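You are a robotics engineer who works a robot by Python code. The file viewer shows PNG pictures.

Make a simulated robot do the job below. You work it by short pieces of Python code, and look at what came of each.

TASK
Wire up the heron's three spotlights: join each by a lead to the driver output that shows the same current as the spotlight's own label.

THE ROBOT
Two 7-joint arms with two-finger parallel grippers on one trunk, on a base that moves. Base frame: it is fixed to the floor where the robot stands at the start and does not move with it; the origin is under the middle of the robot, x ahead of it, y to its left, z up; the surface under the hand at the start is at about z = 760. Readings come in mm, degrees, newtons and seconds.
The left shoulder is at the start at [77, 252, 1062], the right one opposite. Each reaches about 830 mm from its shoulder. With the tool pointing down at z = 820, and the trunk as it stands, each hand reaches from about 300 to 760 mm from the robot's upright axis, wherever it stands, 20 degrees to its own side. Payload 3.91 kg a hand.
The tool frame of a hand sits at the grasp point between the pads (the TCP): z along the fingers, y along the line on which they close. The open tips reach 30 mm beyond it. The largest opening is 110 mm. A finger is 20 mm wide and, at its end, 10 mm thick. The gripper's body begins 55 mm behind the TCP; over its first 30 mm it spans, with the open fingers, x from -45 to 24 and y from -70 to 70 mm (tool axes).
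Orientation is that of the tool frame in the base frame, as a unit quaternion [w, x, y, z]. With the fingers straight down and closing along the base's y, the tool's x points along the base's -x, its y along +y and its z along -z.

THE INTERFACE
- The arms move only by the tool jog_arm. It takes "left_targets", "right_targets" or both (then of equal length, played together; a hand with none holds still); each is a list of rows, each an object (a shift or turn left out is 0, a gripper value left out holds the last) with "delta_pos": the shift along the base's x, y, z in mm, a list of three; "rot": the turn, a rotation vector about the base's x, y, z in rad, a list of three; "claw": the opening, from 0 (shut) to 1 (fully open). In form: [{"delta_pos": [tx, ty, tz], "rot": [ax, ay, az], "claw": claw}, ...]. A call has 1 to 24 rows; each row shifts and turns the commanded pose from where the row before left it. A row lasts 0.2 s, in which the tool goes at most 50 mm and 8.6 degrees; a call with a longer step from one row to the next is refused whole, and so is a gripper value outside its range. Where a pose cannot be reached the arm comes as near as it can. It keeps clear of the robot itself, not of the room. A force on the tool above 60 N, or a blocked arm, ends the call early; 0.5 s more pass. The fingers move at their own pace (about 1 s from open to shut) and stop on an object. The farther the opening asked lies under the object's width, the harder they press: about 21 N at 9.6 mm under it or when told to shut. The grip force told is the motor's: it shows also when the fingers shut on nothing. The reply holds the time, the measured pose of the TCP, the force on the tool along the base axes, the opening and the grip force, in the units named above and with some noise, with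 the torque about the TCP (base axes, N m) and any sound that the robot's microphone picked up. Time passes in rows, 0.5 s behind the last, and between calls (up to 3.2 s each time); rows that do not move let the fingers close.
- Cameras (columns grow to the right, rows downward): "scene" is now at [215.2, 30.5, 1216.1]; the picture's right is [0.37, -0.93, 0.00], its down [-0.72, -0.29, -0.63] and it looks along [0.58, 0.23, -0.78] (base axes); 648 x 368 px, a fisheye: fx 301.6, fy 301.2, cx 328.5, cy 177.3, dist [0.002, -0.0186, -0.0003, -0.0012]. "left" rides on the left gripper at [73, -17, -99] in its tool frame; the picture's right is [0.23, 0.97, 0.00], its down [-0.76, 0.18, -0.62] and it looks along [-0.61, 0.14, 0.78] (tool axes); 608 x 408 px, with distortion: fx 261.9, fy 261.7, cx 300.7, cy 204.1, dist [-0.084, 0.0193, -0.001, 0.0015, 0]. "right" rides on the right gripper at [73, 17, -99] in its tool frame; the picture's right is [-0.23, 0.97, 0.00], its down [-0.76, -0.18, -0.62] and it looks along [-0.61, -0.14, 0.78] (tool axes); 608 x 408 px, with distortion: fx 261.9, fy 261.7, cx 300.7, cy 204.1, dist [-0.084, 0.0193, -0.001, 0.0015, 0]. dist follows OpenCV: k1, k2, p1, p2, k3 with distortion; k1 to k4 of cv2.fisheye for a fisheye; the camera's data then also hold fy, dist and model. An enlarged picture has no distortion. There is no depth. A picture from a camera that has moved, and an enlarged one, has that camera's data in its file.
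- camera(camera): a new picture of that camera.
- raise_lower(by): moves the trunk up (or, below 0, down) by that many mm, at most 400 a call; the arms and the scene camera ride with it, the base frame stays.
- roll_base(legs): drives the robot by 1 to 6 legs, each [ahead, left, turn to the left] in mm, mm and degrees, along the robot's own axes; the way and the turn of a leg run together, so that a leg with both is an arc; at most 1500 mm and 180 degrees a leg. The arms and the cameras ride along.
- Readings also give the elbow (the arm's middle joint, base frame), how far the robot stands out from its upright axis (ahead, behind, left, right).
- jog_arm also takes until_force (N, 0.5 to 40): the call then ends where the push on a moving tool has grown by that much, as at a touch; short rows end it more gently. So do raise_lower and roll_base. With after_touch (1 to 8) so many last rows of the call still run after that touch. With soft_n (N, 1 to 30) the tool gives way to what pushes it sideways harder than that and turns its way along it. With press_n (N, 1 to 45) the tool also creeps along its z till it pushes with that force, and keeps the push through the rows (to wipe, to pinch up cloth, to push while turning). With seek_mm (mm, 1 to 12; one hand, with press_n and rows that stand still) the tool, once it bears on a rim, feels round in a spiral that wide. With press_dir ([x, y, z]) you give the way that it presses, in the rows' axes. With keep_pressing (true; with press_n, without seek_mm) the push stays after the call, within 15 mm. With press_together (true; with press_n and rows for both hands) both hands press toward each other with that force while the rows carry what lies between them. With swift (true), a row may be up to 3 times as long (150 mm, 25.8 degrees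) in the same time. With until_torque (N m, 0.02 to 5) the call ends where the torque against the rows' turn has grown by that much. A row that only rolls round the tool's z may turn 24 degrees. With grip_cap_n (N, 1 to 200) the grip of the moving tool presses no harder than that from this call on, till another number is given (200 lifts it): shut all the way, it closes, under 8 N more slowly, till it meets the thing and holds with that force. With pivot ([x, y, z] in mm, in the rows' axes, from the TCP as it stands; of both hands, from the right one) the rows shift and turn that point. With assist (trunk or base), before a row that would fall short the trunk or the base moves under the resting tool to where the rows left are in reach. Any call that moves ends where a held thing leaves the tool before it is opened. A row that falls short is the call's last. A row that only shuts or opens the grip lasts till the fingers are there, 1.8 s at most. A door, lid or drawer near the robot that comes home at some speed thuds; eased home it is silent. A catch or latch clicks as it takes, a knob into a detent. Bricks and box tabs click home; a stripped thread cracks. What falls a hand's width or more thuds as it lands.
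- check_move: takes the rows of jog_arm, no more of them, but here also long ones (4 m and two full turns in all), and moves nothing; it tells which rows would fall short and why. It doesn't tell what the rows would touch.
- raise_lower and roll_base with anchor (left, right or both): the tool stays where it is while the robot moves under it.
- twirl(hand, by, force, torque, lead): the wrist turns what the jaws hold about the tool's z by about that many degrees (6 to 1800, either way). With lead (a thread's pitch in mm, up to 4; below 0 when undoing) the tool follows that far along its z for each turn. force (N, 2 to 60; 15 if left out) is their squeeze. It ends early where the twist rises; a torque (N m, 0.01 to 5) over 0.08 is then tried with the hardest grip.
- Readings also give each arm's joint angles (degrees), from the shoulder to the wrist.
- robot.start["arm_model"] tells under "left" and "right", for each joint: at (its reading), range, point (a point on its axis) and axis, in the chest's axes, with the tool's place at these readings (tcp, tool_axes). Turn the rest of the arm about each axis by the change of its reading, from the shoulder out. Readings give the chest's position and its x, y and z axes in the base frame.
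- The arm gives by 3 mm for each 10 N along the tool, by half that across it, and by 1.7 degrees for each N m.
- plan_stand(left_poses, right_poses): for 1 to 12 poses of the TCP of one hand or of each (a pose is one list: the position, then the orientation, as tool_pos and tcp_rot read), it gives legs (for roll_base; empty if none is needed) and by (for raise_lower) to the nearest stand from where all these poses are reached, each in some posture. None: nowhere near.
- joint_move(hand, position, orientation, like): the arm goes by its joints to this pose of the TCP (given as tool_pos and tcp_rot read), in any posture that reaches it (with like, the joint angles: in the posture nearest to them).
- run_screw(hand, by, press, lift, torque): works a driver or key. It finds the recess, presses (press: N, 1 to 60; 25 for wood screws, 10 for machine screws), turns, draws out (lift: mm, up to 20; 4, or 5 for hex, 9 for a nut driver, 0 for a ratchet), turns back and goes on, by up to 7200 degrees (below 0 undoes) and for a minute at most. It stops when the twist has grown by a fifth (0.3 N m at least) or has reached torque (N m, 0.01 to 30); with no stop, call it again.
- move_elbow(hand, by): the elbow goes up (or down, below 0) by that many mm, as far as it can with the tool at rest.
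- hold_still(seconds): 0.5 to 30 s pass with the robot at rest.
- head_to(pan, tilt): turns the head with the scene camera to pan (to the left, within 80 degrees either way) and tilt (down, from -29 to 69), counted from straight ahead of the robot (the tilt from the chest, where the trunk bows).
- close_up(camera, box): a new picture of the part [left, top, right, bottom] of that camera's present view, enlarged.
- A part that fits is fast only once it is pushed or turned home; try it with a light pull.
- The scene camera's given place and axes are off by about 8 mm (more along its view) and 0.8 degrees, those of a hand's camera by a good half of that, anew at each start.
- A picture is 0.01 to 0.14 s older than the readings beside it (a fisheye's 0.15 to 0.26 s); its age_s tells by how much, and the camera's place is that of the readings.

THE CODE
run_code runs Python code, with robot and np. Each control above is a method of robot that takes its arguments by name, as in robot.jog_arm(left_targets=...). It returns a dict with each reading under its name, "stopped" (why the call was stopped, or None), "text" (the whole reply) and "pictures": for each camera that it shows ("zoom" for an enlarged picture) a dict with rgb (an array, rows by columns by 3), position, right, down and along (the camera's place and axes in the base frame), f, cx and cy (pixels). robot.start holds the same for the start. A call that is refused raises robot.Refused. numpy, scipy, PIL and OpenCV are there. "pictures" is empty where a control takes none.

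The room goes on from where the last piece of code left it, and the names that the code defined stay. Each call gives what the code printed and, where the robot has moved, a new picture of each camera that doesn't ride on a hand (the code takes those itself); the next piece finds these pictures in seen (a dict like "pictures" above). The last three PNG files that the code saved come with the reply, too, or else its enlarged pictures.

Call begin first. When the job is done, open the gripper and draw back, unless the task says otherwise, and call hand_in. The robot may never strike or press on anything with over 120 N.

Request:
begin()

```text
The code runs in /workdir/runs/start0.
time: 0.0
left_tool_pos: [392.9, 368.0, 1066.4]
left_tcp_rot: [-0.001, -0.001, 1.0, 0.0]
left_force: [-0.3, 0.2, -0.9]
left_moment: [0.05, -0.03, 0.01]
left_finger_gap: 109.9
left_grip_force: 0.1
left_joint angles: [11.3, 113.4, 45.0, 116.4, -60.3, 98.7, -138.1]
left_elbow: [151.1, 550.6, 1194.6]
right_tool_pos: [458.4, -4.2, 1073.8]
right_tcp_rot: [0.0, 0.0, 1.0, 0.0]
right_force: [-0.3, -0.5, 0.3]
right_moment: [0.0, -0.02, 0.02]
right_finger_gap: 110.1
right_grip_force: 0.2
right_joint angles: [131.5, 8.8, -66.0, 89.4, -80.2, 115.2, -95.2]
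right_elbow: [404.6, -279.8, 1124.8]
trunk travel left (down, up): [-325.0, 189.0]
robot x, y, heading: [1.3, -4.1, -0.2]
stands out: [508.0, 311.0, 627.0, 345.0]
chest position: [59.3, -0.6, 1073.8]
chest axes: [[0.8457, 0.0, -0.5337], [0.0, 1.0, 0.0], [0.5337, 0.0, 0.8457]]
head pan, tilt: [21.7, 51.3]
at 0 s; pictures: scene
```

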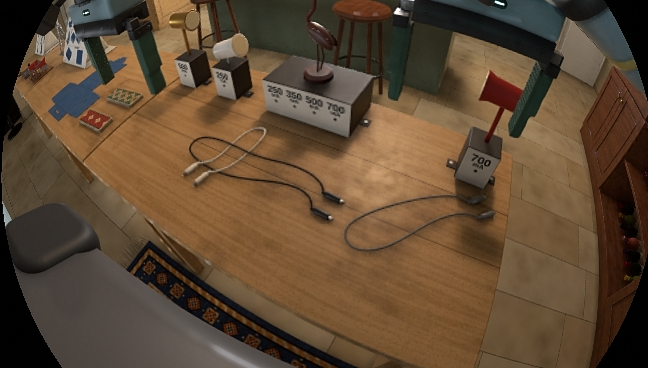

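```python
import numpy as np, cv2
from PIL import Image
print(robot.start.keys())
print(robot.start['arm_model'])
for k,v in robot.start['pictures'].items():
    print(k,{a:b for a,b in v.items() if a!='rgb'})
r=robot.close_up(camera='scene',box=[160,0,390,140]); Image.fromarray(r['pictures']['zoom']['rgb']).save('a.png')
print({a:b for a,b in r['pictures']['zoom'].items() if a!='rgb'})
r=robot.camera(camera='left'); Image.fromarray(r['pictures']['left']['rgb']).save('b.png')
r=robot.camera(camera='right'); Image.fromarray(r['pictures']['right']['rgb']).save('c.png')
print(r['text'])
```

```text
dict_keys(['stopped', 'text', 'time', 'left_tool_pos', 'left_tcp_rot', 'left_force', 'left_moment', 'left_finger_gap', 'left_grip_force', 'left_joint angles', 'left_elbow', 'right_tool_pos', 'right_tcp_rot', 'right_force', 'right_moment', 'right_finger_gap', 'right_grip_force', 'right_joint angles', 'right_elbow', 'trunk travel left (down, up)', 'robot x, y, heading', 'stands out', 'chest position', 'chest axes', 'head pan, tilt', 'pictures', 'arm_model'])
{'left': {'at': [11.3, 113.41, 45.0, 116.37, -60.35, 98.71, -138.09], 'range': [[-66.0, 170.0], [-23.0, 147.0], [-147.0, 147.0], [2.0, 144.0], [-164.0, 164.0], [-115.0, 115.0], [-172.0, 172.0]], 'point': [[20.0, 182.0, 0.0], [20.0, 252.0, 0.0], [12.2, 343.6, 38.9], [11.1, 549.0, 152.9], [69.8, 505.1, 225.0], [183.0, 367.4, 333.8], [212.4, 367.4, 287.3]], 'axis': [[0.0, -1.0, 0.0], [0.9806, 0.0, 0.196], [0.0779, -0.9177, -0.3897], [0.8205, 0.281, -0.4978], [-0.5419, 0.6593, -0.5212], [0.5639, 0.7451, 0.3562], [-0.534, -0.0001, 0.8455]], 'slides': [False, False, False, False, False, False, False], 'tcp': [284.5, 367.4, 173.2], 'tool_axes': [[-0.8455, -0.0014, -0.534], [-0.0012, 1.0, -0.0007], [0.534, 0.0001, -0.8455]]}, 'right':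 {'at': [131.49, 8.78, -66.01, 89.42, -80.21, 115.16, -95.23], 'range': [[-66.0, 170.0], [-23.0, 147.0], [-147.0, 147.0], [2.0, 144.0], [-164.0, 164.0], [-115.0, 115.0], [-172.0, 172.0]], 'point': [[20.0, -182.0, 0.0], [20.0, -252.0, 0.0], [93.9, -267.2, 65.4], [261.4, -275.7, 229.8], [268.2, -192.0, 289.0], [235.3, -3.7, 373.3], [264.7, -3.7, 326.8]], 'axis': [[0.0, -1.0, 0.0], [0.6625, 0.0, -0.749], [0.7402, -0.1527, 0.6548], [-0.6518, -0.4018, 0.6432], [-0.1573, 0.9013, 0.4036], [-0.8419, 0.0912, -0.5318], [0.5341, 0.0, -0.8454]], 'slides': [False, False, False, False, False, False, False], 'tcp': [336.8, -3.7, 212.7], 'tool_axes': [[-0.8454, 0.0001, -0.5341], [0.0001, 1.0, 0.0001], [0.5341, 0.0, -0.8454]]}}
scene {'position': array([ 215.2,   30.5, 1216.1]), 'right': array([ 0.3698, -0.9291,  0.    ]), 'down': array([-0.7248, -0.2884, -0.6256]), 'along': array([ 0.5813,  0.2313, -0.7801]), 'f': 301.6, 'cx': 328.5, 'cy': 177.3, 'fy': 301.2, 'dist': array([ 0.002 , -0.0186, -0.0003, -0.0012]), 'model': 'fisheye', 'age_s': 0.183}
right {'position': array([ 384.7,   12.3, 1173.5]), 'right': array([ 2.281e-01,  9.736e-01, -5.000e-04]), 'down': array([ 0.7617, -0.1782,  0.623 ]), 'along': array([ 0.6065, -0.1425, -0.7823]), 'f': 261.9, 'cx': 300.7, 'cy': 204.1, 'fy': 261.7, 'dist': array([-0.084 ,  0.0193, -0.001 ,  0.0015,  0.    ]), 'model': 'radial', 'age_s': 0.039}
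left {'position': array([ 318.4,  350.2, 1165.5]), 'right': array([-2.279e-01,  9.737e-01,  1.000e-04]), 'down': array([0.7622, 0.1783, 0.6223]), 'along': array([ 0.6059,  0.1418, -0.7828]), 'f': 261.9, 'cx': 300.7, 'cy': 204.1, 'fy': 261.7, 'dist': array([-0.084 ,  0.0193, -0.001 ,  0.0015,  0.    ]), 'model': 'radial', 'age_s': 0.024}
{'position': array([ 215.2,   30.5, 1216.1]), 'right': array([ 0.3698, -0.9291,  0.    ]), 'down': array([-0.7248, -0.2884, -0.6256]), 'along': array([ 0.5813,  0.2313, -0.7801]), 'f': 668.0, 'cx': 490.2, 'cy': 624.3, 'age_s': 0.183}
taken
at 0 s; pictures: a.png, b.png, c.png
```

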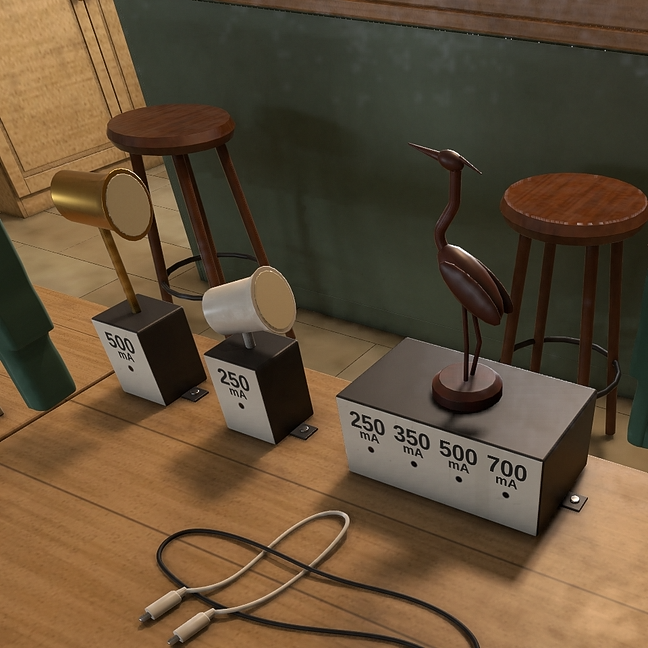

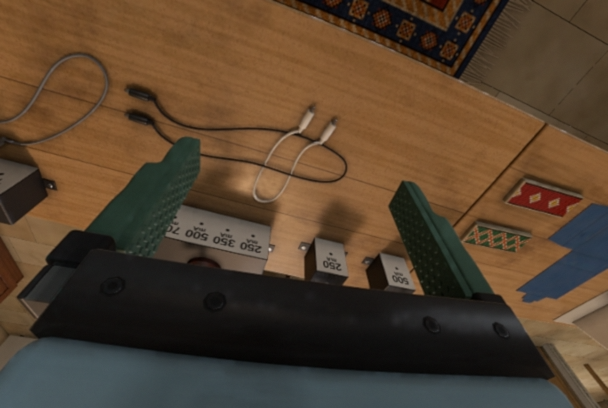

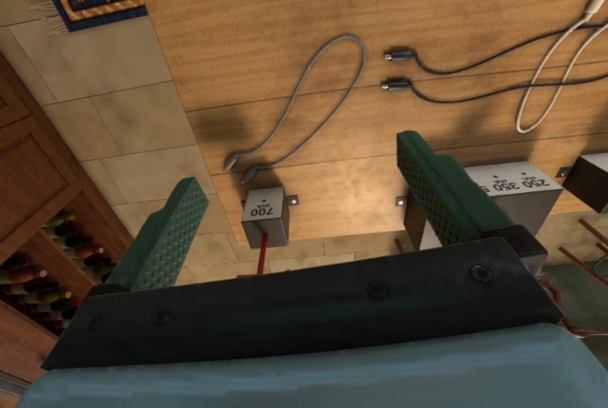

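```python
from scipy.spatial.transform import Rotation as Rot
def ray(p,uv):
    u,v=uv
    fy=p.get('fy',p['f'])
    K=np.array([[p['f'],0,p['cx']],[0,fy,p['cy']],[0,0,1.]])
    pt=np.array([[[u,v]]],float)
    if 'dist' in p and p.get('model')=='fisheye':
        x,y=cv2.fisheye.undistortPoints(pt,K,np.array(p['dist']))[0,0]
    elif 'dist' in p:
        x,y=cv2.undistortPointsIter(pt,K,np.array(p['dist']),None,None,(3,100,1e-9))[0,0]
    else:
        x,y=(u-p['cx'])/p['f'],(v-p['cy'])/fy
    d=x*p['right']+y*p['down']+p['along']
    return np.array(p['position'],float),d/np.linalg.norm(d)
def onz(p,uv,z):
    o,d=ray(p,uv); return o+d*(z-o[2])/d[2]
def onplane(p,uv,q,n):
    o,d=ray(p,uv); return o+d*np.dot(np.array(q)-o,n)/np.dot(d,n)
def tri(obs):
    A=np.zeros((3,3));b=np.zeros(3);rs=[]
    for p,uv in obs:
        o,d=ray(p,uv);M=np.eye(3)-np.outer(d,d);A+=M;b+=M@o;rs.append((o,M))
    X=np.linalg.solve(A,b)
    return X,[round(float(np.linalg.norm(M@(X-o))),2) for o,M in rs]
def proj(p,X):
    d=np.array(X,float)-p['position']
    c=np.array([d@p['right'],d@p['down'],d@p['along']])
    fy=p.get('fy',p['f'])
    K=np.array([[p['f'],0,p['cx']],[0,fy,p['cy']],[0,0,1.]])
    if p.get('model')=='fisheye':
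        return cv2.fisheye.projectPoints(c.reshape(1,1,3),np.zeros(3),np.zeros(3),K,np.array(p['dist']))[0].ravel()
    return cv2.projectPoints(c.reshape(1,1,3),np.zeros(3),np.zeros(3),K,np.array(p.get('dist',np.zeros(5)),float))[0].ravel()
def save(p,name): Image.fromarray(p['rgb']).save(name)
def zoom(cam,box,name=None):
    p=robot.close_up(camera=cam,box=[int(b) for b in box])['pictures']['zoom']
    if name: save(p,name)
    return p
def cam(c,name=None):
    p=robot.camera(camera=c)['pictures'][c]
    if name: save(p,name)
    return p
np.set_printoptions(precision=2,suppress=True,linewidth=150)
Z1=zoom('scene',[160,0,390,140])
Z2=zoom('scene',[170,110,360,240],'a.png')
Z3=zoom('scene',[400,100,530,240],'b.png')
Z4=zoom('right',[200,20,440,260],'c.png')
S0=cam('scene');L0=cam('left');R0=cam('right')
for n,uv in dict(s500=(131,369),s250=(241,406),d250=(371,450),d350=(414,464),d500=(458,479),d700=(506,495)).items():
    print(n,onz(Z1,uv,795))
for n,uv in dict(a=(122,393),b=(166,406),c=(228,427),d=(276,444),e=(349,472),f=(537,535)).items():
    print(n,onz(Z1,uv,760))
```

```text
s500 [728.5 685.2 795. ]
s250 [712.78 522.19 795.  ]
d250 [696.08 352.94 795.  ]
d350 [691.83 302.21 795.  ]
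d500 [686.72 252.04 795.  ]
d700 [681.88 199.93 795.  ]
a [723.88 713.08 760.  ]
b [721.24 645.71 760.  ]
c [713.36 552.37 760.  ]
d [706.45 483.48 760.  ]
e [693.42 383.55 760.  ]
f [676.3  164.59 760.  ]
at 0 s; pictures: a.png, b.png, c.png
```

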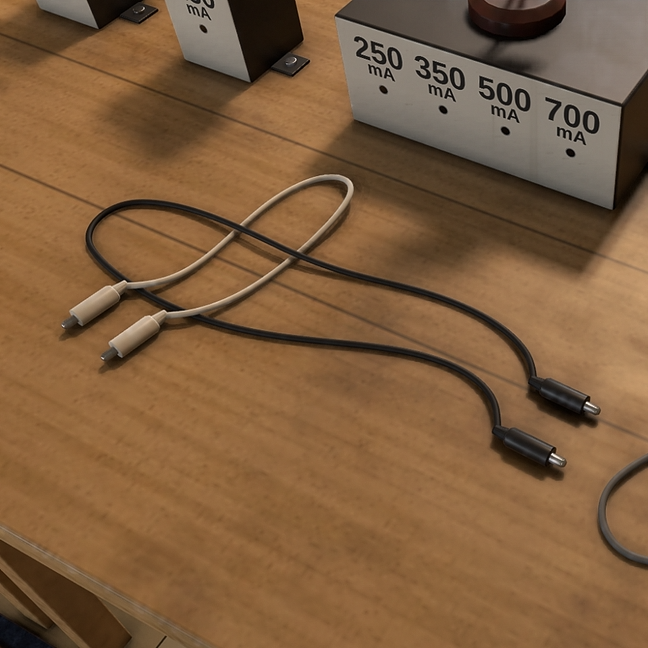

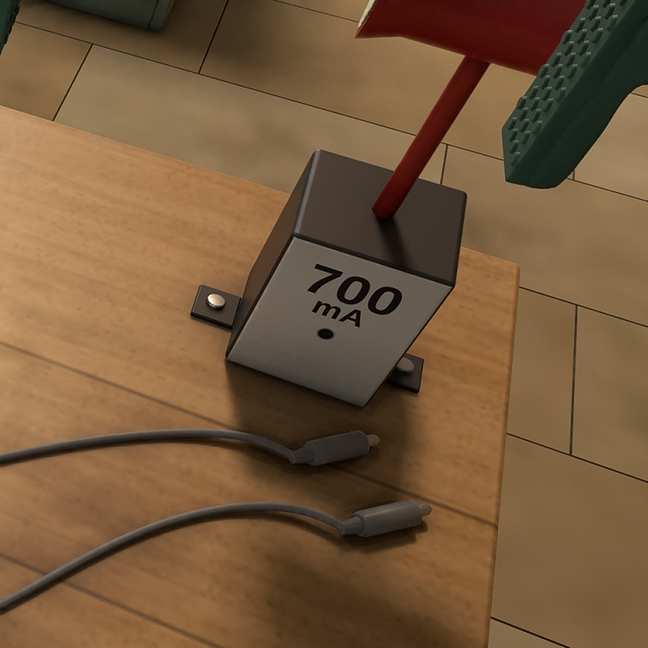

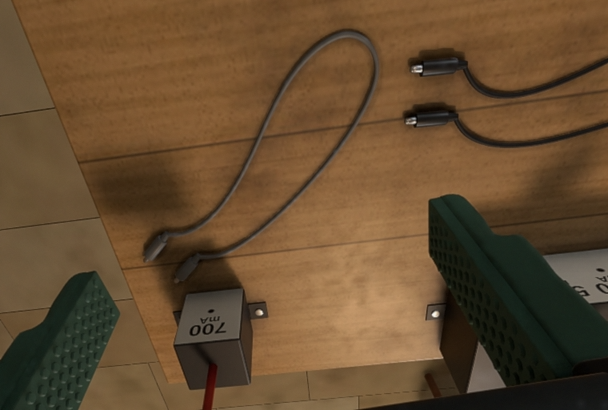

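```python
def plen(p,pts,z=762):
    P=np.array([onz(p,u,z) for u in pts]);return np.linalg.norm(np.diff(P,axis=0),axis=1).sum(),P
w=[(127,286),(160,281),(190,268),(235,233),(270,202),(305,183),(335,177),(351,187),(345,207),(298,255),(245,292),(205,309),(166,315)]
b=[(533,378),(524,348),(490,320),(440,299),(380,284),(300,256),(237,227),(190,210),(140,203),(105,212),(89,240),(103,266),(140,292),(200,319),(260,335),(330,343),(400,351),(450,365),(485,392),(498,428)]
g=[(165,235),(195,224),(225,200),(250,158),(275,100),(300,62),(325,40),(350,33),(370,45),(377,70),(365,105),(335,150),(300,192),(260,228),(225,252),(198,257)]
for n,p,pts in (('w',Z2,w),('b',Z2,b),('g',Z4,g)):
    l,P=plen(p,pts);print(n,l);print(P[:,:2].round().tolist())
for n,p,pts in (('w1',Z2,[(63,326),(75,317),(117,292),(127,286)]),('w2',Z2,[(102,358),(114,349),(156,322),(166,315)]),('b1',Z2,[(600,412),(585,405),(543,387),(533,381)]),('b2',Z2,[(565,464),(550,456),(506,436),(496,430)]),
  ('g1',Z3,[(379,440),(367,442),(309,453),(293,457)]),('g2',Z3,[(430,509),(419,513),(360,523),(342,528)]),('b1r',Z4,[(405,121),(415,120),(448,117),(456,116)]),('b2r',Z4,[(410,69),(422,68),(457,65),(466,64)])):
    print(n,[onz(p,u,767)[:2].round(1).tolist() for u in pts])
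print(tri([(Z3,(326,334)),(Z4,(211,312))]))
print(tri([(Z3,(215,300)),(Z4,(260,313))]))
print(tri([(Z2,(600,412)),(Z4,(405,121))]))
print(onz(Z3,(228,359),760),onz(Z3,(365,406),760))
```

```text
w 353.16380541773657
[[487.0, 436.0], [499.0, 418.0], [516.0, 407.0], [555.0, 398.0], [590.0, 392.0], [617.0, 379.0], [630.0, 362.0], [625.0, 346.0], [605.0, 340.0], [553.0, 346.0], [512.0, 361.0], [490.0, 377.0], [476.0, 397.0]]
b 721.6830742149738
[[517.0, 161.0], [536.0, 175.0], [549.0, 203.0], [553.0, 241.0], [550.0, 283.0], [553.0, 345.0], [560.0, 400.0], [563.0, 440.0], [555.0, 477.0], [539.0, 494.0], [512.0, 486.0], [496.0, 462.0], [486.0, 424.0], [482.0, 375.0], [485.0, 332.0], [495.0, 288.0], [506.0, 245.0], [507.0, 212.0], [497.0, 184.0], [476.0, 166.0]]
g 565.9971072366858
[[569.0, -148.0], [565.0, -112.0], [546.0, -74.0], [511.0, -38.0], [468.0, -4.0], [444.0, 23.0], [434.0, 46.0], [433.0, 66.0], [445.0, 81.0], [465.0, 86.0], [490.0, 73.0], [522.0, 42.0], [555.0, 2.0], [585.0, -47.0], [604.0, -91.0], [603.0, -122.0]]
w1 [[442.3, 447.1], [451.0, 445.0], [477.9, 433.9], [484.5, 431.2]]
w2 [[430.8, 408.3], [439.2, 405.9], [466.4, 395.2], [473.5, 392.9]]
b1 [[505.6, 114.1], [507.0, 123.8], [509.8, 151.4], [511.7, 158.6]]
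b2 [[465.7, 120.4], [467.4, 130.1], [470.4, 158.3], [471.9, 165.2]]
g1 [[619.6, -147.1], [616.2, -141.8], [599.2, -116.3], [593.9, -109.3]]
g2 [[587.3, -170.3], [583.1, -165.6], [567.5, -140.6], [561.7, -133.1]]
b1r [[509.9, 106.1], [511.1, 114.8], [515.2, 143.5], [516.0, 150.4]]
b2r [[469.4, 111.7], [471.0, 121.4], [475.4, 149.8], [476.3, 157.0]]
(array([ 659.12, -117.3 ,  789.7 ]), [5.31, 5.31])
(array([709.18, -73.12, 743.34]), [5.18, 5.18])
(array([516.12, 113.83, 749.11]), [3.53, 3.53])
[651.   -75.47 760.  ] [ 645.23 -142.68  760.  ]
at 0 s; pictures: none, as the robot has not moved
```

```python
Z5=zoom('scene',[175,120,275,200],'a.png')
r=robot.head_to(pan=70,tilt=45); S1=cam('scene','b.png')
r=robot.head_to(pan=0,tilt=69); S2=cam('scene','c.png')
print(r['text'])
for uv in [(20,95),(85,165),(200,255),(300,325)]:
    print(onz(S0,uv,760))
for uv in [(512,152),(500,250),(480,360)]:
    print(onz(S0,uv,760))
r=robot.head_to(pan=25,tilt=50)
```

```text
time: 3.4
left_tool_pos: [392.9, 368.0, 1066.4]
left_tcp_rot: [-0.001, -0.001, 1.0, 0.0]
left_force: [-0.5, -0.4, -0.5]
left_moment: [0.04, -0.01, 0.01]
left_finger_gap: 109.9
left_grip_force: 0.0
left_joint angles: [11.3, 113.4, 45.0, 116.4, -60.3, 98.7, -138.1]
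left_elbow: [151.1, 550.6, 1194.6]
right_tool_pos: [458.4, -4.2, 1073.8]
right_tcp_rot: [0.0, 0.0, 1.0, 0.0]
right_force: [0.3, -0.2, 0.1]
right_moment: [-0.01, 0.0, -0.02]
right_finger_gap: 110.1
right_grip_force: 0.1
right_joint angles: [131.5, 8.8, -66.0, 89.4, -80.2, 115.2, -95.2]
right_elbow: [404.6, -279.8, 1124.8]
trunk travel left (down, up): [-325.0, 189.0]
robot x, y, heading: [1.3, -4.1, -0.2]
stands out: [508.0, 311.0, 627.0, 345.0]
chest position: [59.3, -0.6, 1073.8]
chest axes: [[0.8457, 0.0, -0.5337], [0.0, 1.0, 0.0], [0.5337, 0.0, 0.8457]]
head pan, tilt: [-0.1, 68.8]
[ 463.24 2042.39  760.  ]
[354.99 781.74 760.  ]
[312.88 308.3  760.  ]
[278.39 101.1  760.  ]
[ 792.2  -217.64  760.  ]
[ 512.53 -188.52  760.  ]
[ 306.59 -183.45  760.  ]
at 5 s; pictures: scene, a.png, b.png, c.png
```

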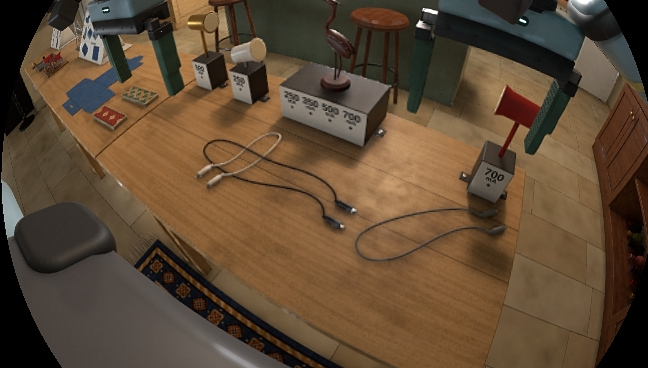

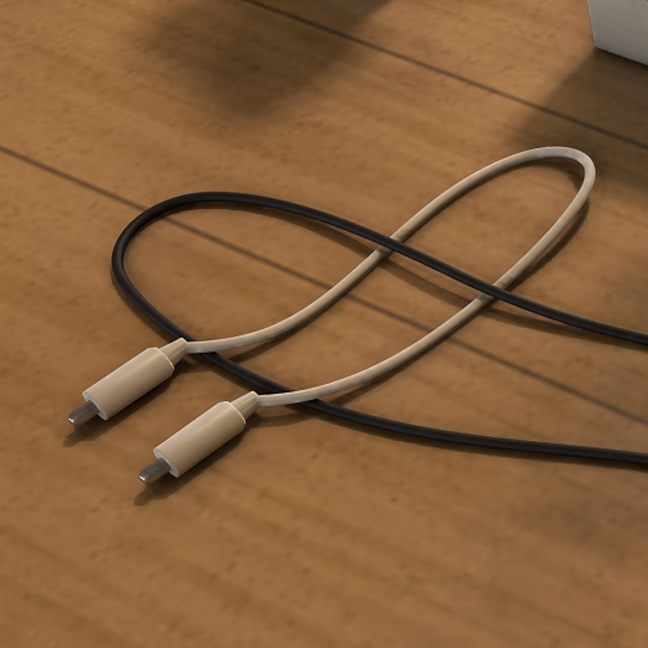

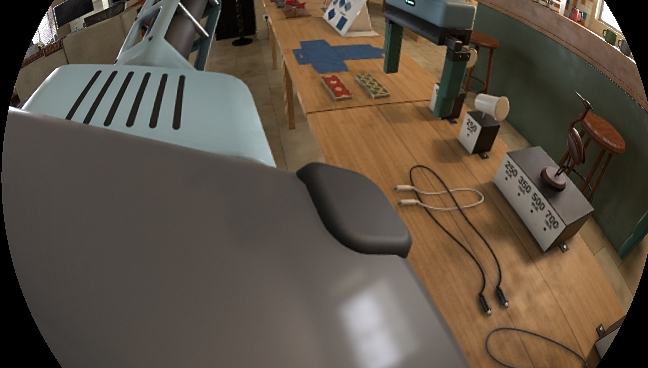

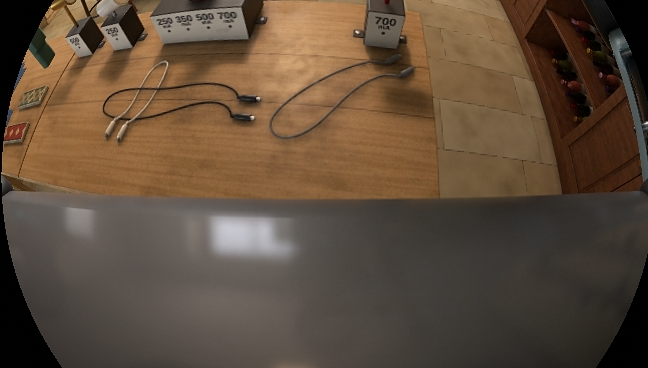

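```python
RD=Rot.from_matrix(np.diag([-1.,1,-1]))
def ori(yaw,tilt): return Rot.from_euler('z',yaw,degrees=True)*Rot.from_euler('y',-tilt,degrees=True)*RD
def q2r(q): return Rot.from_quat([q[1],q[2],q[3],q[0]])
def r2q(R): x,y,z,w=R.as_quat(); return [float(w),float(x),float(y),float(z)]
ST=r
def upd(r):
    global ST
    ST=r
    if r.get('stopped'): print('STOPPED:',r['stopped'])
    return r
def pose(h): return np.array(ST[h+'_tool_pos'],float),q2r(ST[h+'_tcp_rot'])
def yt(R):
    M=R.as_matrix();y=M[:,1];yaw=np.degrees(np.arctan2(-y[0],y[1]));f=np.array([np.cos(np.radians(yaw)),np.sin(np.radians(yaw)),0])
    return np.array([yaw,np.degrees(np.arctan2(M[:,2]@f,-M[2,2])),np.degrees(np.arcsin(y[2]))])
def show(h):
    p,R=pose(h);print(h,'t',ST['time'],'p',p,'yaw/tilt/roll',yt(R),'F',ST[h+'_force'],'M',ST[h+'_moment'],'gap',ST[h+'_finger_gap'],'grip',ST[h+'_grip_force'],'\n   J',ST[h+'_joint angles'],'elbow',ST[h+'_elbow'])
def mkrows(p0,R0,way,step=40,astep=7.5,claw=None):
    rows=[]
    for p1,R1 in way:
        p1=np.array(p1,float);dp=p1-p0;rv=(R1*R0.inv()).as_rotvec()
        n=max(1,int(np.ceil(max(np.linalg.norm(dp)/step,np.degrees(np.linalg.norm(rv))/astep))))
        for i in range(n):
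            row={'delta_pos':(dp/n).tolist(),'rot':(rv/n).tolist()}
            if claw is not None: row['claw']=claw
            rows.append(row)
        p0,R0=p1,R1
    return rows
def go(h,p=None,R=None,step=40,astep=7.5,claw=None,way=None,**kw):
    p0,R0=pose(h)
    if way is None: way=[(p0 if p is None else p,R0 if R is None else R)]
    rows=mkrows(p0,R0,way,step,astep,claw)
    for i in range(0,len(rows),24):
        r=upd(robot.jog_arm(**{h+'_targets':rows[i:i+24]},**kw))
        if r['stopped']: break
    return r
def chk(h,way):
    p0,R0=pose(h);rows=[]
    for p1,R1 in way:
        p1=np.array(p1,float)
        rows.append({'delta_pos':(p1-p0).tolist(),'rot':(R1*R0.inv()).as_rotvec().tolist()});p0,R0=p1,R1
    r=robot.check_move(**{h+'_targets':rows});print(r['text']);return r
def P7(p,R): return [float(a) for a in p]+r2q(R)
chk('left',[([560,400,900],ori(-5,30))])
chk('left',[([560,400,900],ori(-5,30)),([665,525,817],ori(-5,30))])
chk('left',[([560,400,900],ori(-5,30)),([680,688,817],ori(-5,30))])
chk('left',[([510,150,900],ori(-95,30)),([510,150,790],ori(-95,30))])
chk('left',[([450,400,900],ori(80,30)),([460,400,900],ori(160,30)),([460,400,790],ori(160,30))])
chk('left',[([450,400,900],ori(-100,30)),([460,400,900],ori(160,30)),([460,400,790],ori(160,30))])
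print(robot.plan_stand(left_poses=[P7([680,688,817],ori(-5,30)),P7([510,150,790],ori(-95,30))]))
```

```text
every row is in reach
left hand would fall short: row 2 (row 2: joint 7 at its end (1 is at the shoulder); short by 32.0 mm and 0.0 degrees; another posture of the arm reaches the last pose; with assist the robot looks for a place from which the rows are in reach)
left hand would fall short: row 2 (row 2: joint 7 at its end (1 is at the shoulder); short by 185.0 mm and 0.0 degrees; no clear posture reaches the last pose from here; it does with the base 71.0 mm ahead and 71.0 to the left; with assist the robot looks for a place from which the rows are in reach)
left hand would fall short: row 1, 2 (row 1: joint 1, 7 at its end (1 is at the shoulder); short by 132.0 mm and 44.0 degrees; another posture of the arm reaches the last pose; with assist the robot looks for a place from which the rows are in reach)
every row is in reach
left hand would fall short: row 1, 2, 3 (row 1: joint 7 at its end (1 is at the shoulder); short by 121.0 mm and 70.0 degrees; another posture of the arm reaches the last pose; with assist the robot looks for a place from which the rows are in reach)
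{'stopped': None, 'text': 'legs: [[150.0, 150.0, 0.0]]\nby: 100.0', 'legs': [[150.0, 150.0, 0.0]], 'by': 100.0, 'pictures': {}}
at 5 s; pictures: scene
```

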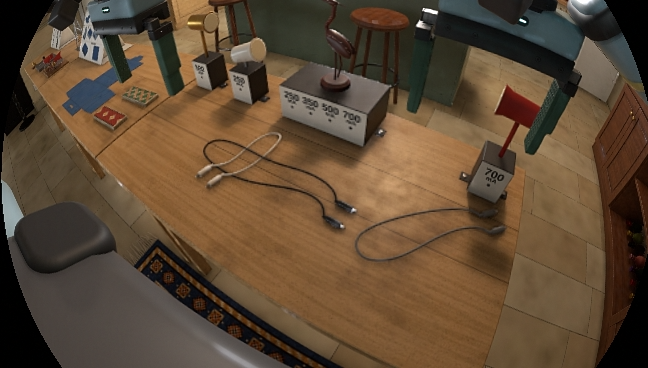

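```python
from scipy.optimize import least_squares
AM=robot.start['arm_model']
def fk(h,q,chest=None):
    m=AM[h];Rm=np.eye(3);t=np.zeros(3);pts=[]
    for i in range(7):
        a=np.array(m['axis'][i]);a=a/np.linalg.norm(a);pt=np.array(m['point'][i])
        pts.append(Rm@pt+t)
        Ri=Rot.from_rotvec(a*np.radians(q[i]-m['at'][i])).as_matrix()
        t=t+Rm@(pt-Ri@pt);Rm=Rm@Ri
    p=Rm@np.array(m['tcp'])+t;Rt=Rm@np.array(m['tool_axes']).T
    cp,ca=chest if chest else (np.array(ST['chest position']),np.array(ST['chest axes']).T)
    return ca@p+cp,ca@Rt,[ca@x+cp for x in pts]
for h in('left','right'):
    p,Rm,pts=fk(h,ST[h+'_joint angles']);print(p,Rm.round(3).tolist(),pts[3],ST[h+'_elbow'])
def ik(h,p,R,q0,chest=None,wq=0.02,mid=0.0):
    rg=np.array(AM[h]['range']);Rm=R.as_matrix();q0=np.clip(np.array(q0,float),rg[:,0]+.01,rg[:,1]-.01)
    c=rg.mean(1);hw=(rg[:,1]-rg[:,0])/2
    def f(q):
        a,b,_=fk(h,q,chest)
        return np.r_[a-p,Rot.from_matrix(b@Rm.T).as_rotvec()*300,wq*(q-q0),mid*((q-c)/hw)**3]
    s=least_squares(f,q0,bounds=(rg[:,0],rg[:,1]),max_nfev=60)
    return s.x,np.linalg.norm(s.fun[:6]),float(np.min(np.minimum(s.x-rg[:,0],rg[:,1]-s.x)))
rng=np.random.default_rng(0)
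def chest_at(dx,dy): return (np.array(robot.start['chest position'])+[dx,dy,0],np.array(robot.start['chest axes']).T)
def sols(h,p,R,chest=None,n=10):
    rg=np.array(AM[h]['range']);out=[]
    for i in range(n):
        q,e,m=ik(h,np.array(p,float),R,rng.uniform(rg[:,0],rg[:,1]),chest,wq=0.0,mid=1.0)
        if e<1 and not any(np.abs(q-o[0]).max()<8 for o in out): out.append((q,m))
    for q,m in sorted(out,key=lambda o:-o[1]): print('   ',q.round(),'margin',round(m),'elbow',fk(h,q,chest)[2][3].round())
import time;t0=time.time()
for dy in (250,):
  for h,p,R in (('left',[680,688,817],ori(-5,30)),('left',[510,150,790],ori(-95,30)),('left',[460,420,790],ori(160,30)),('left',[665,525,817],ori(-5,30)),('right',[470,150,790],ori(-95,30)),('right',[640,255,817],ori(-5,30)),('right',[460,420,790],ori(160,30))):
    print(dy,h,p,yt(R));sols(h,p,R,chest_at(0,dy))
print(time.time()-t0)
```

```text
[ 392.13  366.6  1068.37] [[-1.0, -0.001, -0.0], [-0.001, 1.0, -0.001], [0.0, -0.001, -1.0]] [ 150.26  548.43 1197.14] [151.1, 550.6, 1194.6]
[ 457.74   -4.57 1074.11] [[-1.0, 0.001, 0.0], [0.001, 1.0, -0.0], [-0.0, -0.0, -1.0]] [ 402.97 -276.42 1128.72] [404.6, -279.8, 1124.8]
250 left [680, 688, 817] [-5. 30. -0.]
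    [ 79.  40. -24.  73.  47. -78.   1.] margin 37 elbow [287. 707. 905.]
    [131.  -9. 120.  73. -75. -56. -78.] margin 14 elbow [ 407.  472. 1097.]
    [121. -13. 104.  73. -64. -66. -74.] margin 10 elbow [ 407.  454. 1051.]
    [ -44.  130.   50.   73.  -80.   36. -164.] margin 8 elbow [ 304.  743. 1101.]
    [ 112.   55.  -89.   73. -101.   53. -164.] margin 8 elbow [ 286.  759. 1027.]
    [  76.   30.   -6.   73. -147.   86.  172.] margin 0 elbow [298. 663. 873.]
    [-30. 147.  11.  73. -26.  18. 167.] margin 0 elbow [ 340.  678. 1168.]
250 left [510, 150, 790] [-95.  30.   0.]
    [ 99.   9. -76.  82.  79. -69. -27.] margin 32 elbow [385. 522. 936.]
    [ 87.   4. -60.  82.  65. -81. -32.] margin 27 elbow [358. 498. 883.]
    [ 122.    8. -108.   82.  -73.   44.  151.] margin 21 elbow [ 410.  517. 1050.]
250 left [460, 420, 790] [160.  30.   0.]
    [ 127.   26. -116.   89.  115.  -89. -143.] margin 26 elbow [ 388.  621. 1077.]
    [ 123.   27. -110.   89.  -70.   94.   39.] margin 21 elbow [ 385.  628. 1056.]
250 left [665, 525, 817] [-5. 30. -0.]
    [101.  44. -72.  88.  56. -68.  39.] margin 47 elbow [320. 714. 979.]
    [ 115.   46.  -93.   88. -116.   59. -135.] margin 37 elbow [ 328.  718. 1030.]
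    [-46. 139.  57.  88.  75. -44.  53.] margin 8 elbow [ 341.  701. 1104.]
    [146. -23. 145.  88.  99.  35. 103.] margin 0 elbow [ 372.  387. 1168.]
250 right [470, 150, 790] [-95.  30.   0.]
    [ 128.    9. -116.   93.  -87.   95.   -3.] margin 20 elbow [ 409.  -27. 1083.]
250 right [640, 255, 817] [-5. 30. -0.]
    [111.   7. -88.  75.  50. -79.  77.] margin 30 elbow [ 404.  -11. 1001.]
    [ 120.    6. -101.   75. -119.   72.  -98.] margin 29 elbow [ 410.   -7. 1044.]
    [ 126.    4. -110.   75.   67.  -66.   85.] margin 27 elbow [ 410.    1. 1074.]
    [ 88.  -2. -53.  75.  18. -94.  55.] margin 21 elbow [362.  31. 893.]
    [  74.  -20.  -22.   75.  164.   95. -150.] margin 0 elbow [303. 124. 852.]
250 right [460, 420, 790] [160.  30.   0.]
    [111. -20. -93.  39. -68.  88.  78.] margin 3 elbow [ 372.  139. 1000.]
8.269354820251465
at 5 s; pictures: none, as the robot has not moved
```

```python
for uv in [(607,0),(500,0),(607,100),(460,75),(510,0)]: print(uv,onz(L0,uv,0))
chk('left',[([393,420,1066],ori(0,-25))])
r=go('left',[393,420,1066],ori(30,-35));show('left')
L1=cam('left','a.png')
for uv in [(300,0),(607,0),(300,200),(607,200),(0,0)]: print(uv,onz(L1,uv,0))
```

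```text
(607, 0) [  22.92 1444.43    0.  ]
(500, 0) [ 119.79 1055.51    0.  ]
(607, 100) [ 302.91 1796.6     0.  ]
(460, 75) [ 390.2  1056.46    0.  ]
(510, 0) [ 109.97 1092.02    0.  ]
every row is in reach
left t 6.5 p [ 391.4  418.8 1066.9] yaw/tilt/roll [ 30.08 -34.79   0.19] F [-0.3, -0.5, 0.0] M [0.01, -0.02, -0.02] gap 109.9 grip 0.0 
   J [8.1, 123.6, 24.3, 90.9, -34.6, 110.8, -132.1] elbow [182.1, 521.0, 1228.5]
(300, 0) [-333.68  -31.09    0.  ]
(607, 0) [-1620.77  1143.45     0.  ]
(300, 200) [350.85 565.96   0.  ]
(607, 200) [-855.08 1975.52    0.  ]
(0, 0) [ 540.78 -920.28    0.  ]
at 6 s; pictures: scene, a.png
```

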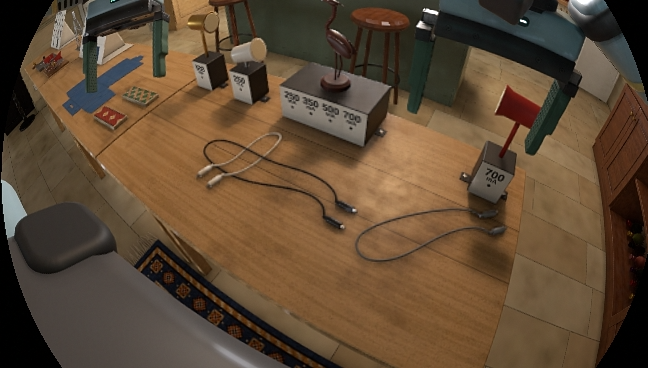

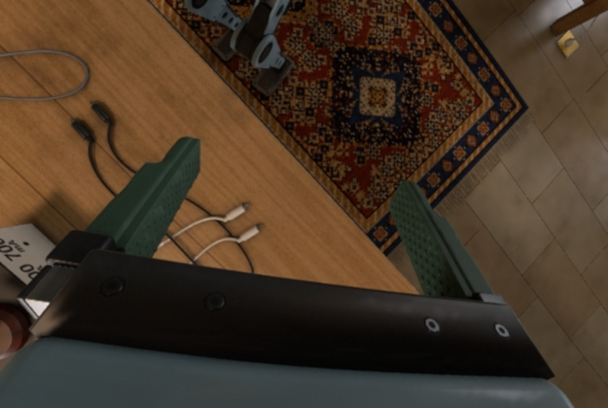

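```python
r=go('left',[400,400,1066],ori(0,0))
r=upd(robot.roll_base(legs=[[0,280,0]]));print(r['text'])
```

```text
time: 11.7
left_tool_pos: [400.5, 675.2, 1066.0]
left_tcp_rot: [0.0, 0.0, 1.0, -0.002]
left_force: [-0.1, -0.2, 0.5]
left_moment: [0.0, -0.02, 0.02]
left_finger_gap: 109.9
left_grip_force: 0.1
left_joint angles: [20.4, 115.1, 31.4, 112.3, -60.1, 96.1, -146.7]
left_elbow: [134.9, 818.4, 1206.7]
right_tool_pos: [458.7, 271.6, 1073.7]
right_tcp_rot: [0.0, -0.001, 1.0, 0.0]
right_force: [0.0, 0.0, -0.1]
right_moment: [0.02, -0.01, 0.0]
right_finger_gap: 110.1
right_grip_force: 0.1
right_joint angles: [131.6, 8.8, -66.0, 89.4, -80.2, 115.2, -95.2]
right_elbow: [403.5, -0.1, 1128.5]
trunk travel left (down, up): [-325.0, 190.0]
robot x, y, heading: [-1.2, 276.5, 0.2]
stands out: [508.0, 312.0, 626.0, 345.0]
chest position: [60.5, 275.2, 1072.7]
chest axes: [[0.8455, 0.0012, -0.534], [-0.0016, 1.0, -0.0003], [0.534, 0.0011, 0.8455]]
head pan, tilt: [25.0, 49.9]
at 12 s; pictures: scene
```

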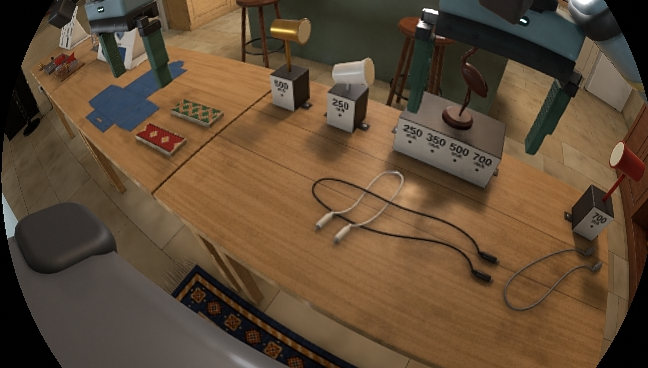

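```python
chk('right',[([430,-40,1070],ori(0,0))])
go('right',[430,-40,1070],ori(0,0));show('right')
tp=np.array([500,600,1040.]);tR=ori(-5,30)
q,e,m=ik('left',tp,tR,[101,44,-72,88,56,-68,39],wq=0.01,mid=1);print(q,e,m,fk('left',q)[2][3])
r=upd(robot.joint_move(hand='left',position=tp.tolist(),orientation=r2q(tR),like=q.tolist()));show('left')
L=cam('left','a.png')
```

```text
every row is in reach
right t 13.7 p [ 430.   -40.6 1065.8] yaw/tilt/roll [0.23 0.   0.11] F [0.1, -0.2, -0.3] M [0.01, -0.02, 0.0] gap 110.1 grip 0.1 
   J [146.5, 61.8, -83.6, 112.0, -67.9, 110.6, -125.1] elbow [241.8, -257.2, 1139.1]
[124.09  67.86 -64.04 121.05  82.56 -92.91  46.12] 0.00373205961267402 22.08858787936846 [ 226.65  825.29 1077.15]
left t 19.2 p [ 500.2  598.9 1040.7] yaw/tilt/roll [-4.95 29.93  0.14] F [1.0, 0.7, -0.2] M [0.04, 0.01, 0.01] gap 109.9 grip 0.2 
   J [121.3, 67.4, -60.9, 121.1, 81.8, -94.0, 45.9] elbow [228.9, 820.6, 1071.2]
at 19 s; pictures: scene, a.png
```

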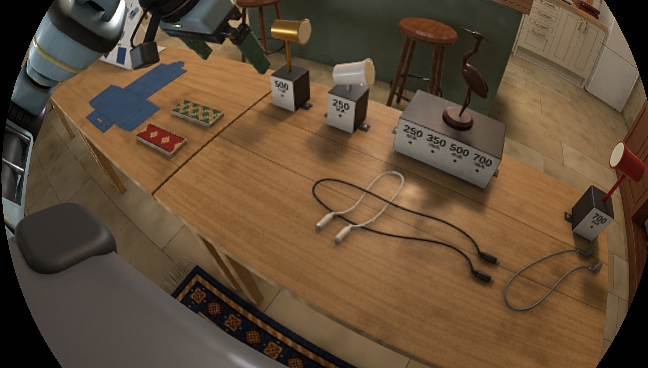

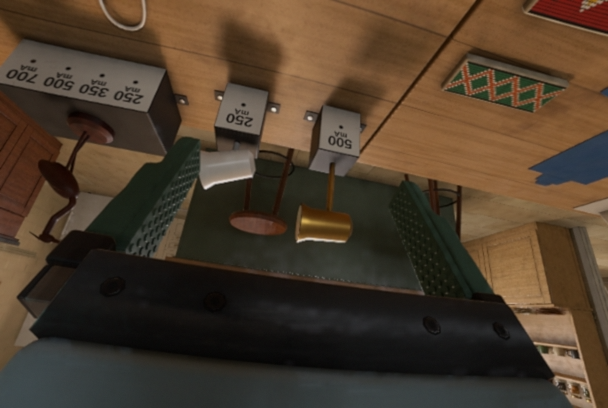

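```python
SK=dict(s500=np.array([728.5,685.2,795.]),s250=np.array([712.8,522.2,795.]),d250=np.array([696.1,352.9,795.]),d350=np.array([691.8,302.2,795.]),d500=np.array([686.7,252.,795.]),d700=np.array([681.9,199.9,795.]))
def zat(c,pic,X,half=50,name=None):
    u,v=proj(pic,X);H,W=pic['rgb'].shape[:2]
    l=int(np.clip(u-half,0,W-2*half));t=int(np.clip(v-half,0,H-2*half))
    return zoom(c,[l,t,l+2*half,t+2*half],name)
z=zat('left',L,SK['s500'],50,'a.png');print(z['rgb'].shape,proj(z,SK['s500']),z['f'])
z2=zat('left',L,SK['d250'],50,'b.png');print(proj(z2,SK['d250']))
Sx=cam('scene');z3=zat('scene',Sx,SK['d250'],30,'c.png');print(proj(z3,SK['d250']))
print(tri([(Z1,(131,369)),(L,(341,127))]),tri([(Z1,(241,406)),(L,(243,105))]),tri([(Z1,(371,450)),(L,(136,82))]),tri([(Z1,(506,495)),(L,(34,61))]))
```

```text
(410, 608, 3) [303.51 213.1 ] 1031.8
[314.  214.1]
[314.49 333.06]
(array([714.33, 664.48, 810.79]), [3.22, 3.22]) (array([701.72, 508.89, 809.07]), [3.59, 3.59]) (array([688.92, 346.54, 805.84]), [3.44, 3.44]) (array([675.84, 196.84, 804.9 ]), [3.3, 3.3])
at 19 s; pictures: a.png, b.png, c.png
```

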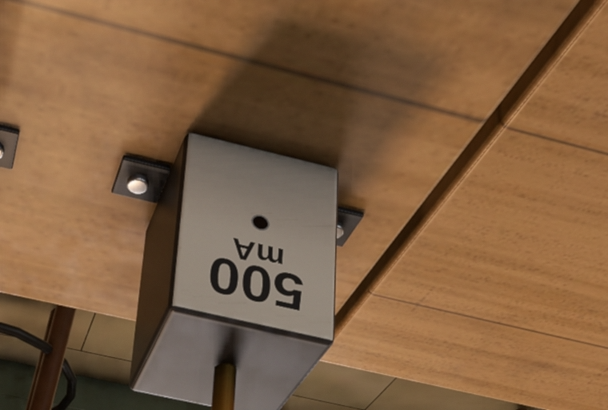

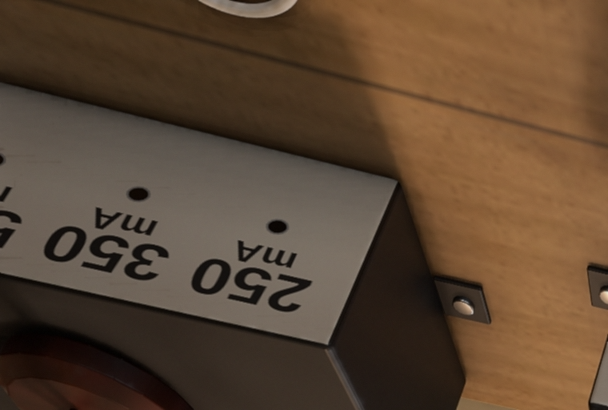

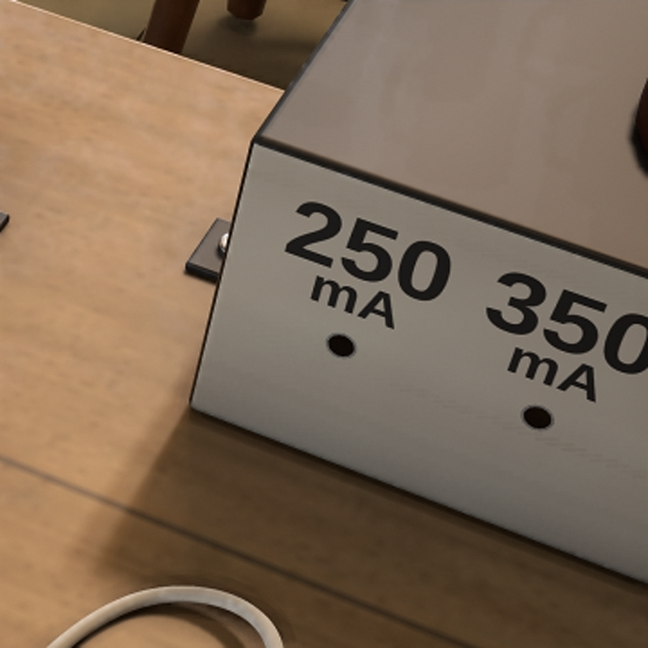

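```python
SK=dict(s500=np.array([714.3,664.5,806.]),s250=np.array([701.7,508.9,806.]),d250=np.array([688.9,346.5,805.]),d350=np.array([684.6,296.6,805.]),d500=np.array([680.2,246.7,805.]),d700=np.array([675.8,196.8,805.]))
def dot(p,X,dia=6.0,maxmm=14):
    g=p['rgb'].astype(float).mean(2);g=cv2.GaussianBlur(g,(0,0),1.0)
    uv=proj(p,X);depth=(X-p['position'])@p['along'];s=p['f']/depth
    H,W=g.shape
    if not(0<uv[0]<W and 0<uv[1]<H): return None
    k=int(dia*s*2.2)|1
    bg=cv2.morphologyEx(g,cv2.MORPH_CLOSE,cv2.getStructuringElement(cv2.MORPH_ELLIPSE,(k,k)))
    m=(g<0.5*bg).astype(np.uint8)
    n,lab,stt,cen=cv2.connectedComponentsWithStats(m)
    best=None
    for i in range(1,n):
        a=stt[i,4];A=np.pi*(dia*s/2)**2
        if not(0.3*A<a<2.0*A): continue
        ys,xs=np.nonzero(lab==i);C=np.cov(np.vstack([xs,ys]));ell=4*np.pi*np.sqrt(max(np.linalg.det(C),1e-9))
        if a/ell<0.95: continue
        d=np.linalg.norm(cen[i]-uv)/s
        if d<maxmm and (best is None or d<best[0]): best=(d,cen[i],4*np.sqrt(np.linalg.eigvalsh(C))/s)
    return best
OBS=[]
def strip(p): return {k:v for k,v in p.items() if k!='rgb'}
def collect(c,names,verbose=True):
    pic=cam(c);H,W=pic['rgb'].shape[:2];out=[]
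    for n in names:
        X=SK[n]
        if (X-pic['position'])@pic['along']<40: continue
        u,v=proj(pic,X)
        if not(15<u<W-15 and 15<v<H-15): continue
        z=zat(c,pic,X,45 if c!='scene' else 30);b=dot(z,X)
        if b: OBS.append((c,n,strip(z),b[1]));out.append((n,round(b[0],1),b[2].round(1).tolist()))
    if verbose: print(out)
    return pic
names=list(SK)
collect('left',names);collect('scene',names)
for p,R in (([560,620,900],ori(-5,30)),([590,620,860],ori(25,25)),([590,560,860],ori(-35,20)),([580,440,860],ori(-5,35)),([580,420,900],ori(30,10)),([570,330,860],ori(-35,25)),([570,270,860],ori(-5,30)),([560,260,940],ori(-5,0)),([560,260,880],ori(-45,10))):
    r=go('left',p,R);show('left')
    if r['stopped']: break
    robot.hold_still(seconds=0.5)
    L=collect('left',names)
save(L,'a.png')
```

```text
[('s500', np.float64(7.4), [4.8, 6.4]), ('s250', np.float64(5.8), [5.1, 6.7]), ('d250', np.float64(4.7), [5.0, 7.5]), ('d350', np.float64(4.4), [5.0, 7.6]), ('d500', np.float64(4.0), [5.0, 7.9]), ('d700', np.float64(3.8), [4.7, 8.1])]
[('s500', np.float64(1.3), [4.3, 7.0]), ('s250', np.float64(2.8), [4.8, 6.7]), ('d250', np.float64(4.1), [5.1, 6.9]), ('d350', np.float64(4.3), [5.2, 7.0]), ('d500', np.float64(4.6), [5.1, 7.3]), ('d700', np.float64(4.7), [5.1, 7.6])]
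left t 20.6 p [559.3 621.5 899.3] yaw/tilt/roll [-5.09 29.93  0.05] F [-0.9, -0.1, -0.5] M [0.0, -0.01, -0.01] gap 109.9 grip 0.1 
   J [104.6, 67.3, -68.8, 113.4, 66.4, -74.1, 40.9] elbow [225.5, 823.7, 1026.9]
[('s500', np.float64(4.7), [5.4, 6.4]), ('d250', np.float64(3.6), [5.4, 8.1])]
left t 22.5 p [589.4 619.8 860.1] yaw/tilt/roll [25.09 25.32 -0.07] F [-0.4, 0.3, 0.6] M [0.0, -0.03, 0.01] gap 109.9 grip 0.0 
   J [103.1, 55.1, -70.3, 103.1, 56.5, -87.5, 69.9] elbow [282.8, 785.7, 1005.2]
[('s500', np.float64(6.3), [5.0, 6.4]), ('s250', np.float64(4.7), [5.6, 8.8])]
left t 25.3 p [592.1 559.5 858.5] yaw/tilt/roll [-35.39  20.    -0.15] F [0.1, 0.8, -0.1] M [-0.01, 0.03, 0.0] gap 109.9 grip 0.1 
   J [105.6, 53.5, -71.2, 97.2, 78.9, -76.4, 6.3] elbow [288.8, 776.9, 1008.2]
[('s500', np.float64(5.1), [5.3, 7.6]), ('s250', np.float64(4.4), [5.4, 6.4]), ('d250', np.float64(4.1), [4.3, 7.0]), ('d350', np.float64(5.4), [2.9, 7.5])]
left t 27.2 p [581.  440.9 860.2] yaw/tilt/roll [-4.35 34.7  -0.08] F [-0.7, -0.2, 0.1] M [0.0, -0.01, 0.02] gap 109.9 grip 0.1 
   J [103.3, 40.8, -74.5, 112.5, 46.7, -82.4, 64.3] elbow [336.9, 720.3, 981.7]
[('s500', np.float64(8.5), [4.8, 6.6]), ('s250', np.float64(5.4), [5.6, 6.4]), ('d350', np.float64(4.0), [5.9, 7.4]), ('d500', np.float64(3.8), [5.8, 7.7]), ('d700', np.float64(3.9), [5.7, 8.2])]
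left t 29.3 p [578.3 419.  899.9] yaw/tilt/roll [29.66  9.96 -0.03] F [0.5, -0.2, -0.5] M [0.02, 0.01, -0.02] gap 109.9 grip 0.1 
   J [112.0, 27.0, -71.1, 91.6, 70.7, -104.3, 89.1] elbow [379.7, 653.6, 1013.6]
[('s500', np.float64(11.5), [2.7, 6.6]), ('s250', np.float64(9.0), [3.9, 6.5]), ('d250', np.float64(6.9), [4.7, 7.8]), ('d350', np.float64(6.2), [4.6, 9.2]), ('d500', np.float64(5.6), [4.5, 11.2])]
left t 32.0 p [569.1 331.  860.8] yaw/tilt/roll [-34.92  24.93   0.09] F [-0.2, 0.2, -0.3] M [-0.01, -0.01, -0.02] gap 109.9 grip 0.2 
   J [107.3, 27.5, -75.9, 101.1, 63.6, -79.1, 36.2] elbow [376.2, 654.6, 987.9]
[('s250', np.float64(7.7), [5.2, 8.8]), ('d250', np.float64(4.3), [5.7, 6.7]), ('d350', np.float64(3.8), [5.6, 6.6]), ('d500', np.float64(3.6), [5.3, 6.5]), ('d700', np.float64(3.5), [4.9, 6.6])]
left t 33.9 p [570.7 269.4 860.4] yaw/tilt/roll [-5.04 30.2  -0.18] F [0.0, -0.4, 0.2] M [0.04, 0.02, 0.01] gap 109.9 grip 0.0 
   J [107.1, 13.1, -78.6, 96.4, 47.1, -90.6, 72.9] elbow [397.7, 572.9, 985.6]
[('s250', np.float64(9.3), [4.6, 6.9]), ('d250', np.float64(5.2), [5.5, 6.6]), ('d350', np.float64(4.2), [5.7, 6.5]), ('d500', np.float64(3.5), [5.8, 6.6]), ('d700', np.float64(3.0), [5.8, 6.9])]
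left t 35.8 p [560.7 259.8 940.8] yaw/tilt/roll [-5.16  0.11  0.12] F [-0.8, 0.1, -0.1] M [0.02, -0.04, -0.01] gap 109.9 grip 0.0 
   J [119.4, 3.5, -73.1, 70.8, 81.5, -104.9, 60.6] elbow [412.5, 521.3, 1056.5]
[('s250', np.float64(11.1), [2.6, 6.6]), ('d250', np.float64(8.3), [3.9, 6.7]), ('d350', np.float64(7.5), [4.1, 6.6]), ('d500', np.float64(6.7), [4.2, 6.6]), ('d700', np.float64(6.2), [4.2, 6.8])]
left t 38.0 p [559.4 260.8 877.7] yaw/tilt/roll [-44.95   9.82  -0.03] F [1.2, 0.3, 0.1] M [0.0, 0.01, -0.04] gap 109.9 grip 0.0 
   J [113.1, 10.4, -76.8, 82.5, 75.3, -91.1, 24.7] elbow [406.5, 557.6, 1014.0]
[('d250', np.float64(6.2), [5.0, 7.7]), ('d500', np.float64(4.5), [5.1, 6.6]), ('d700', np.float64(4.1), [4.9, 6.5])]
at 38 s; pictures: scene, a.png
```

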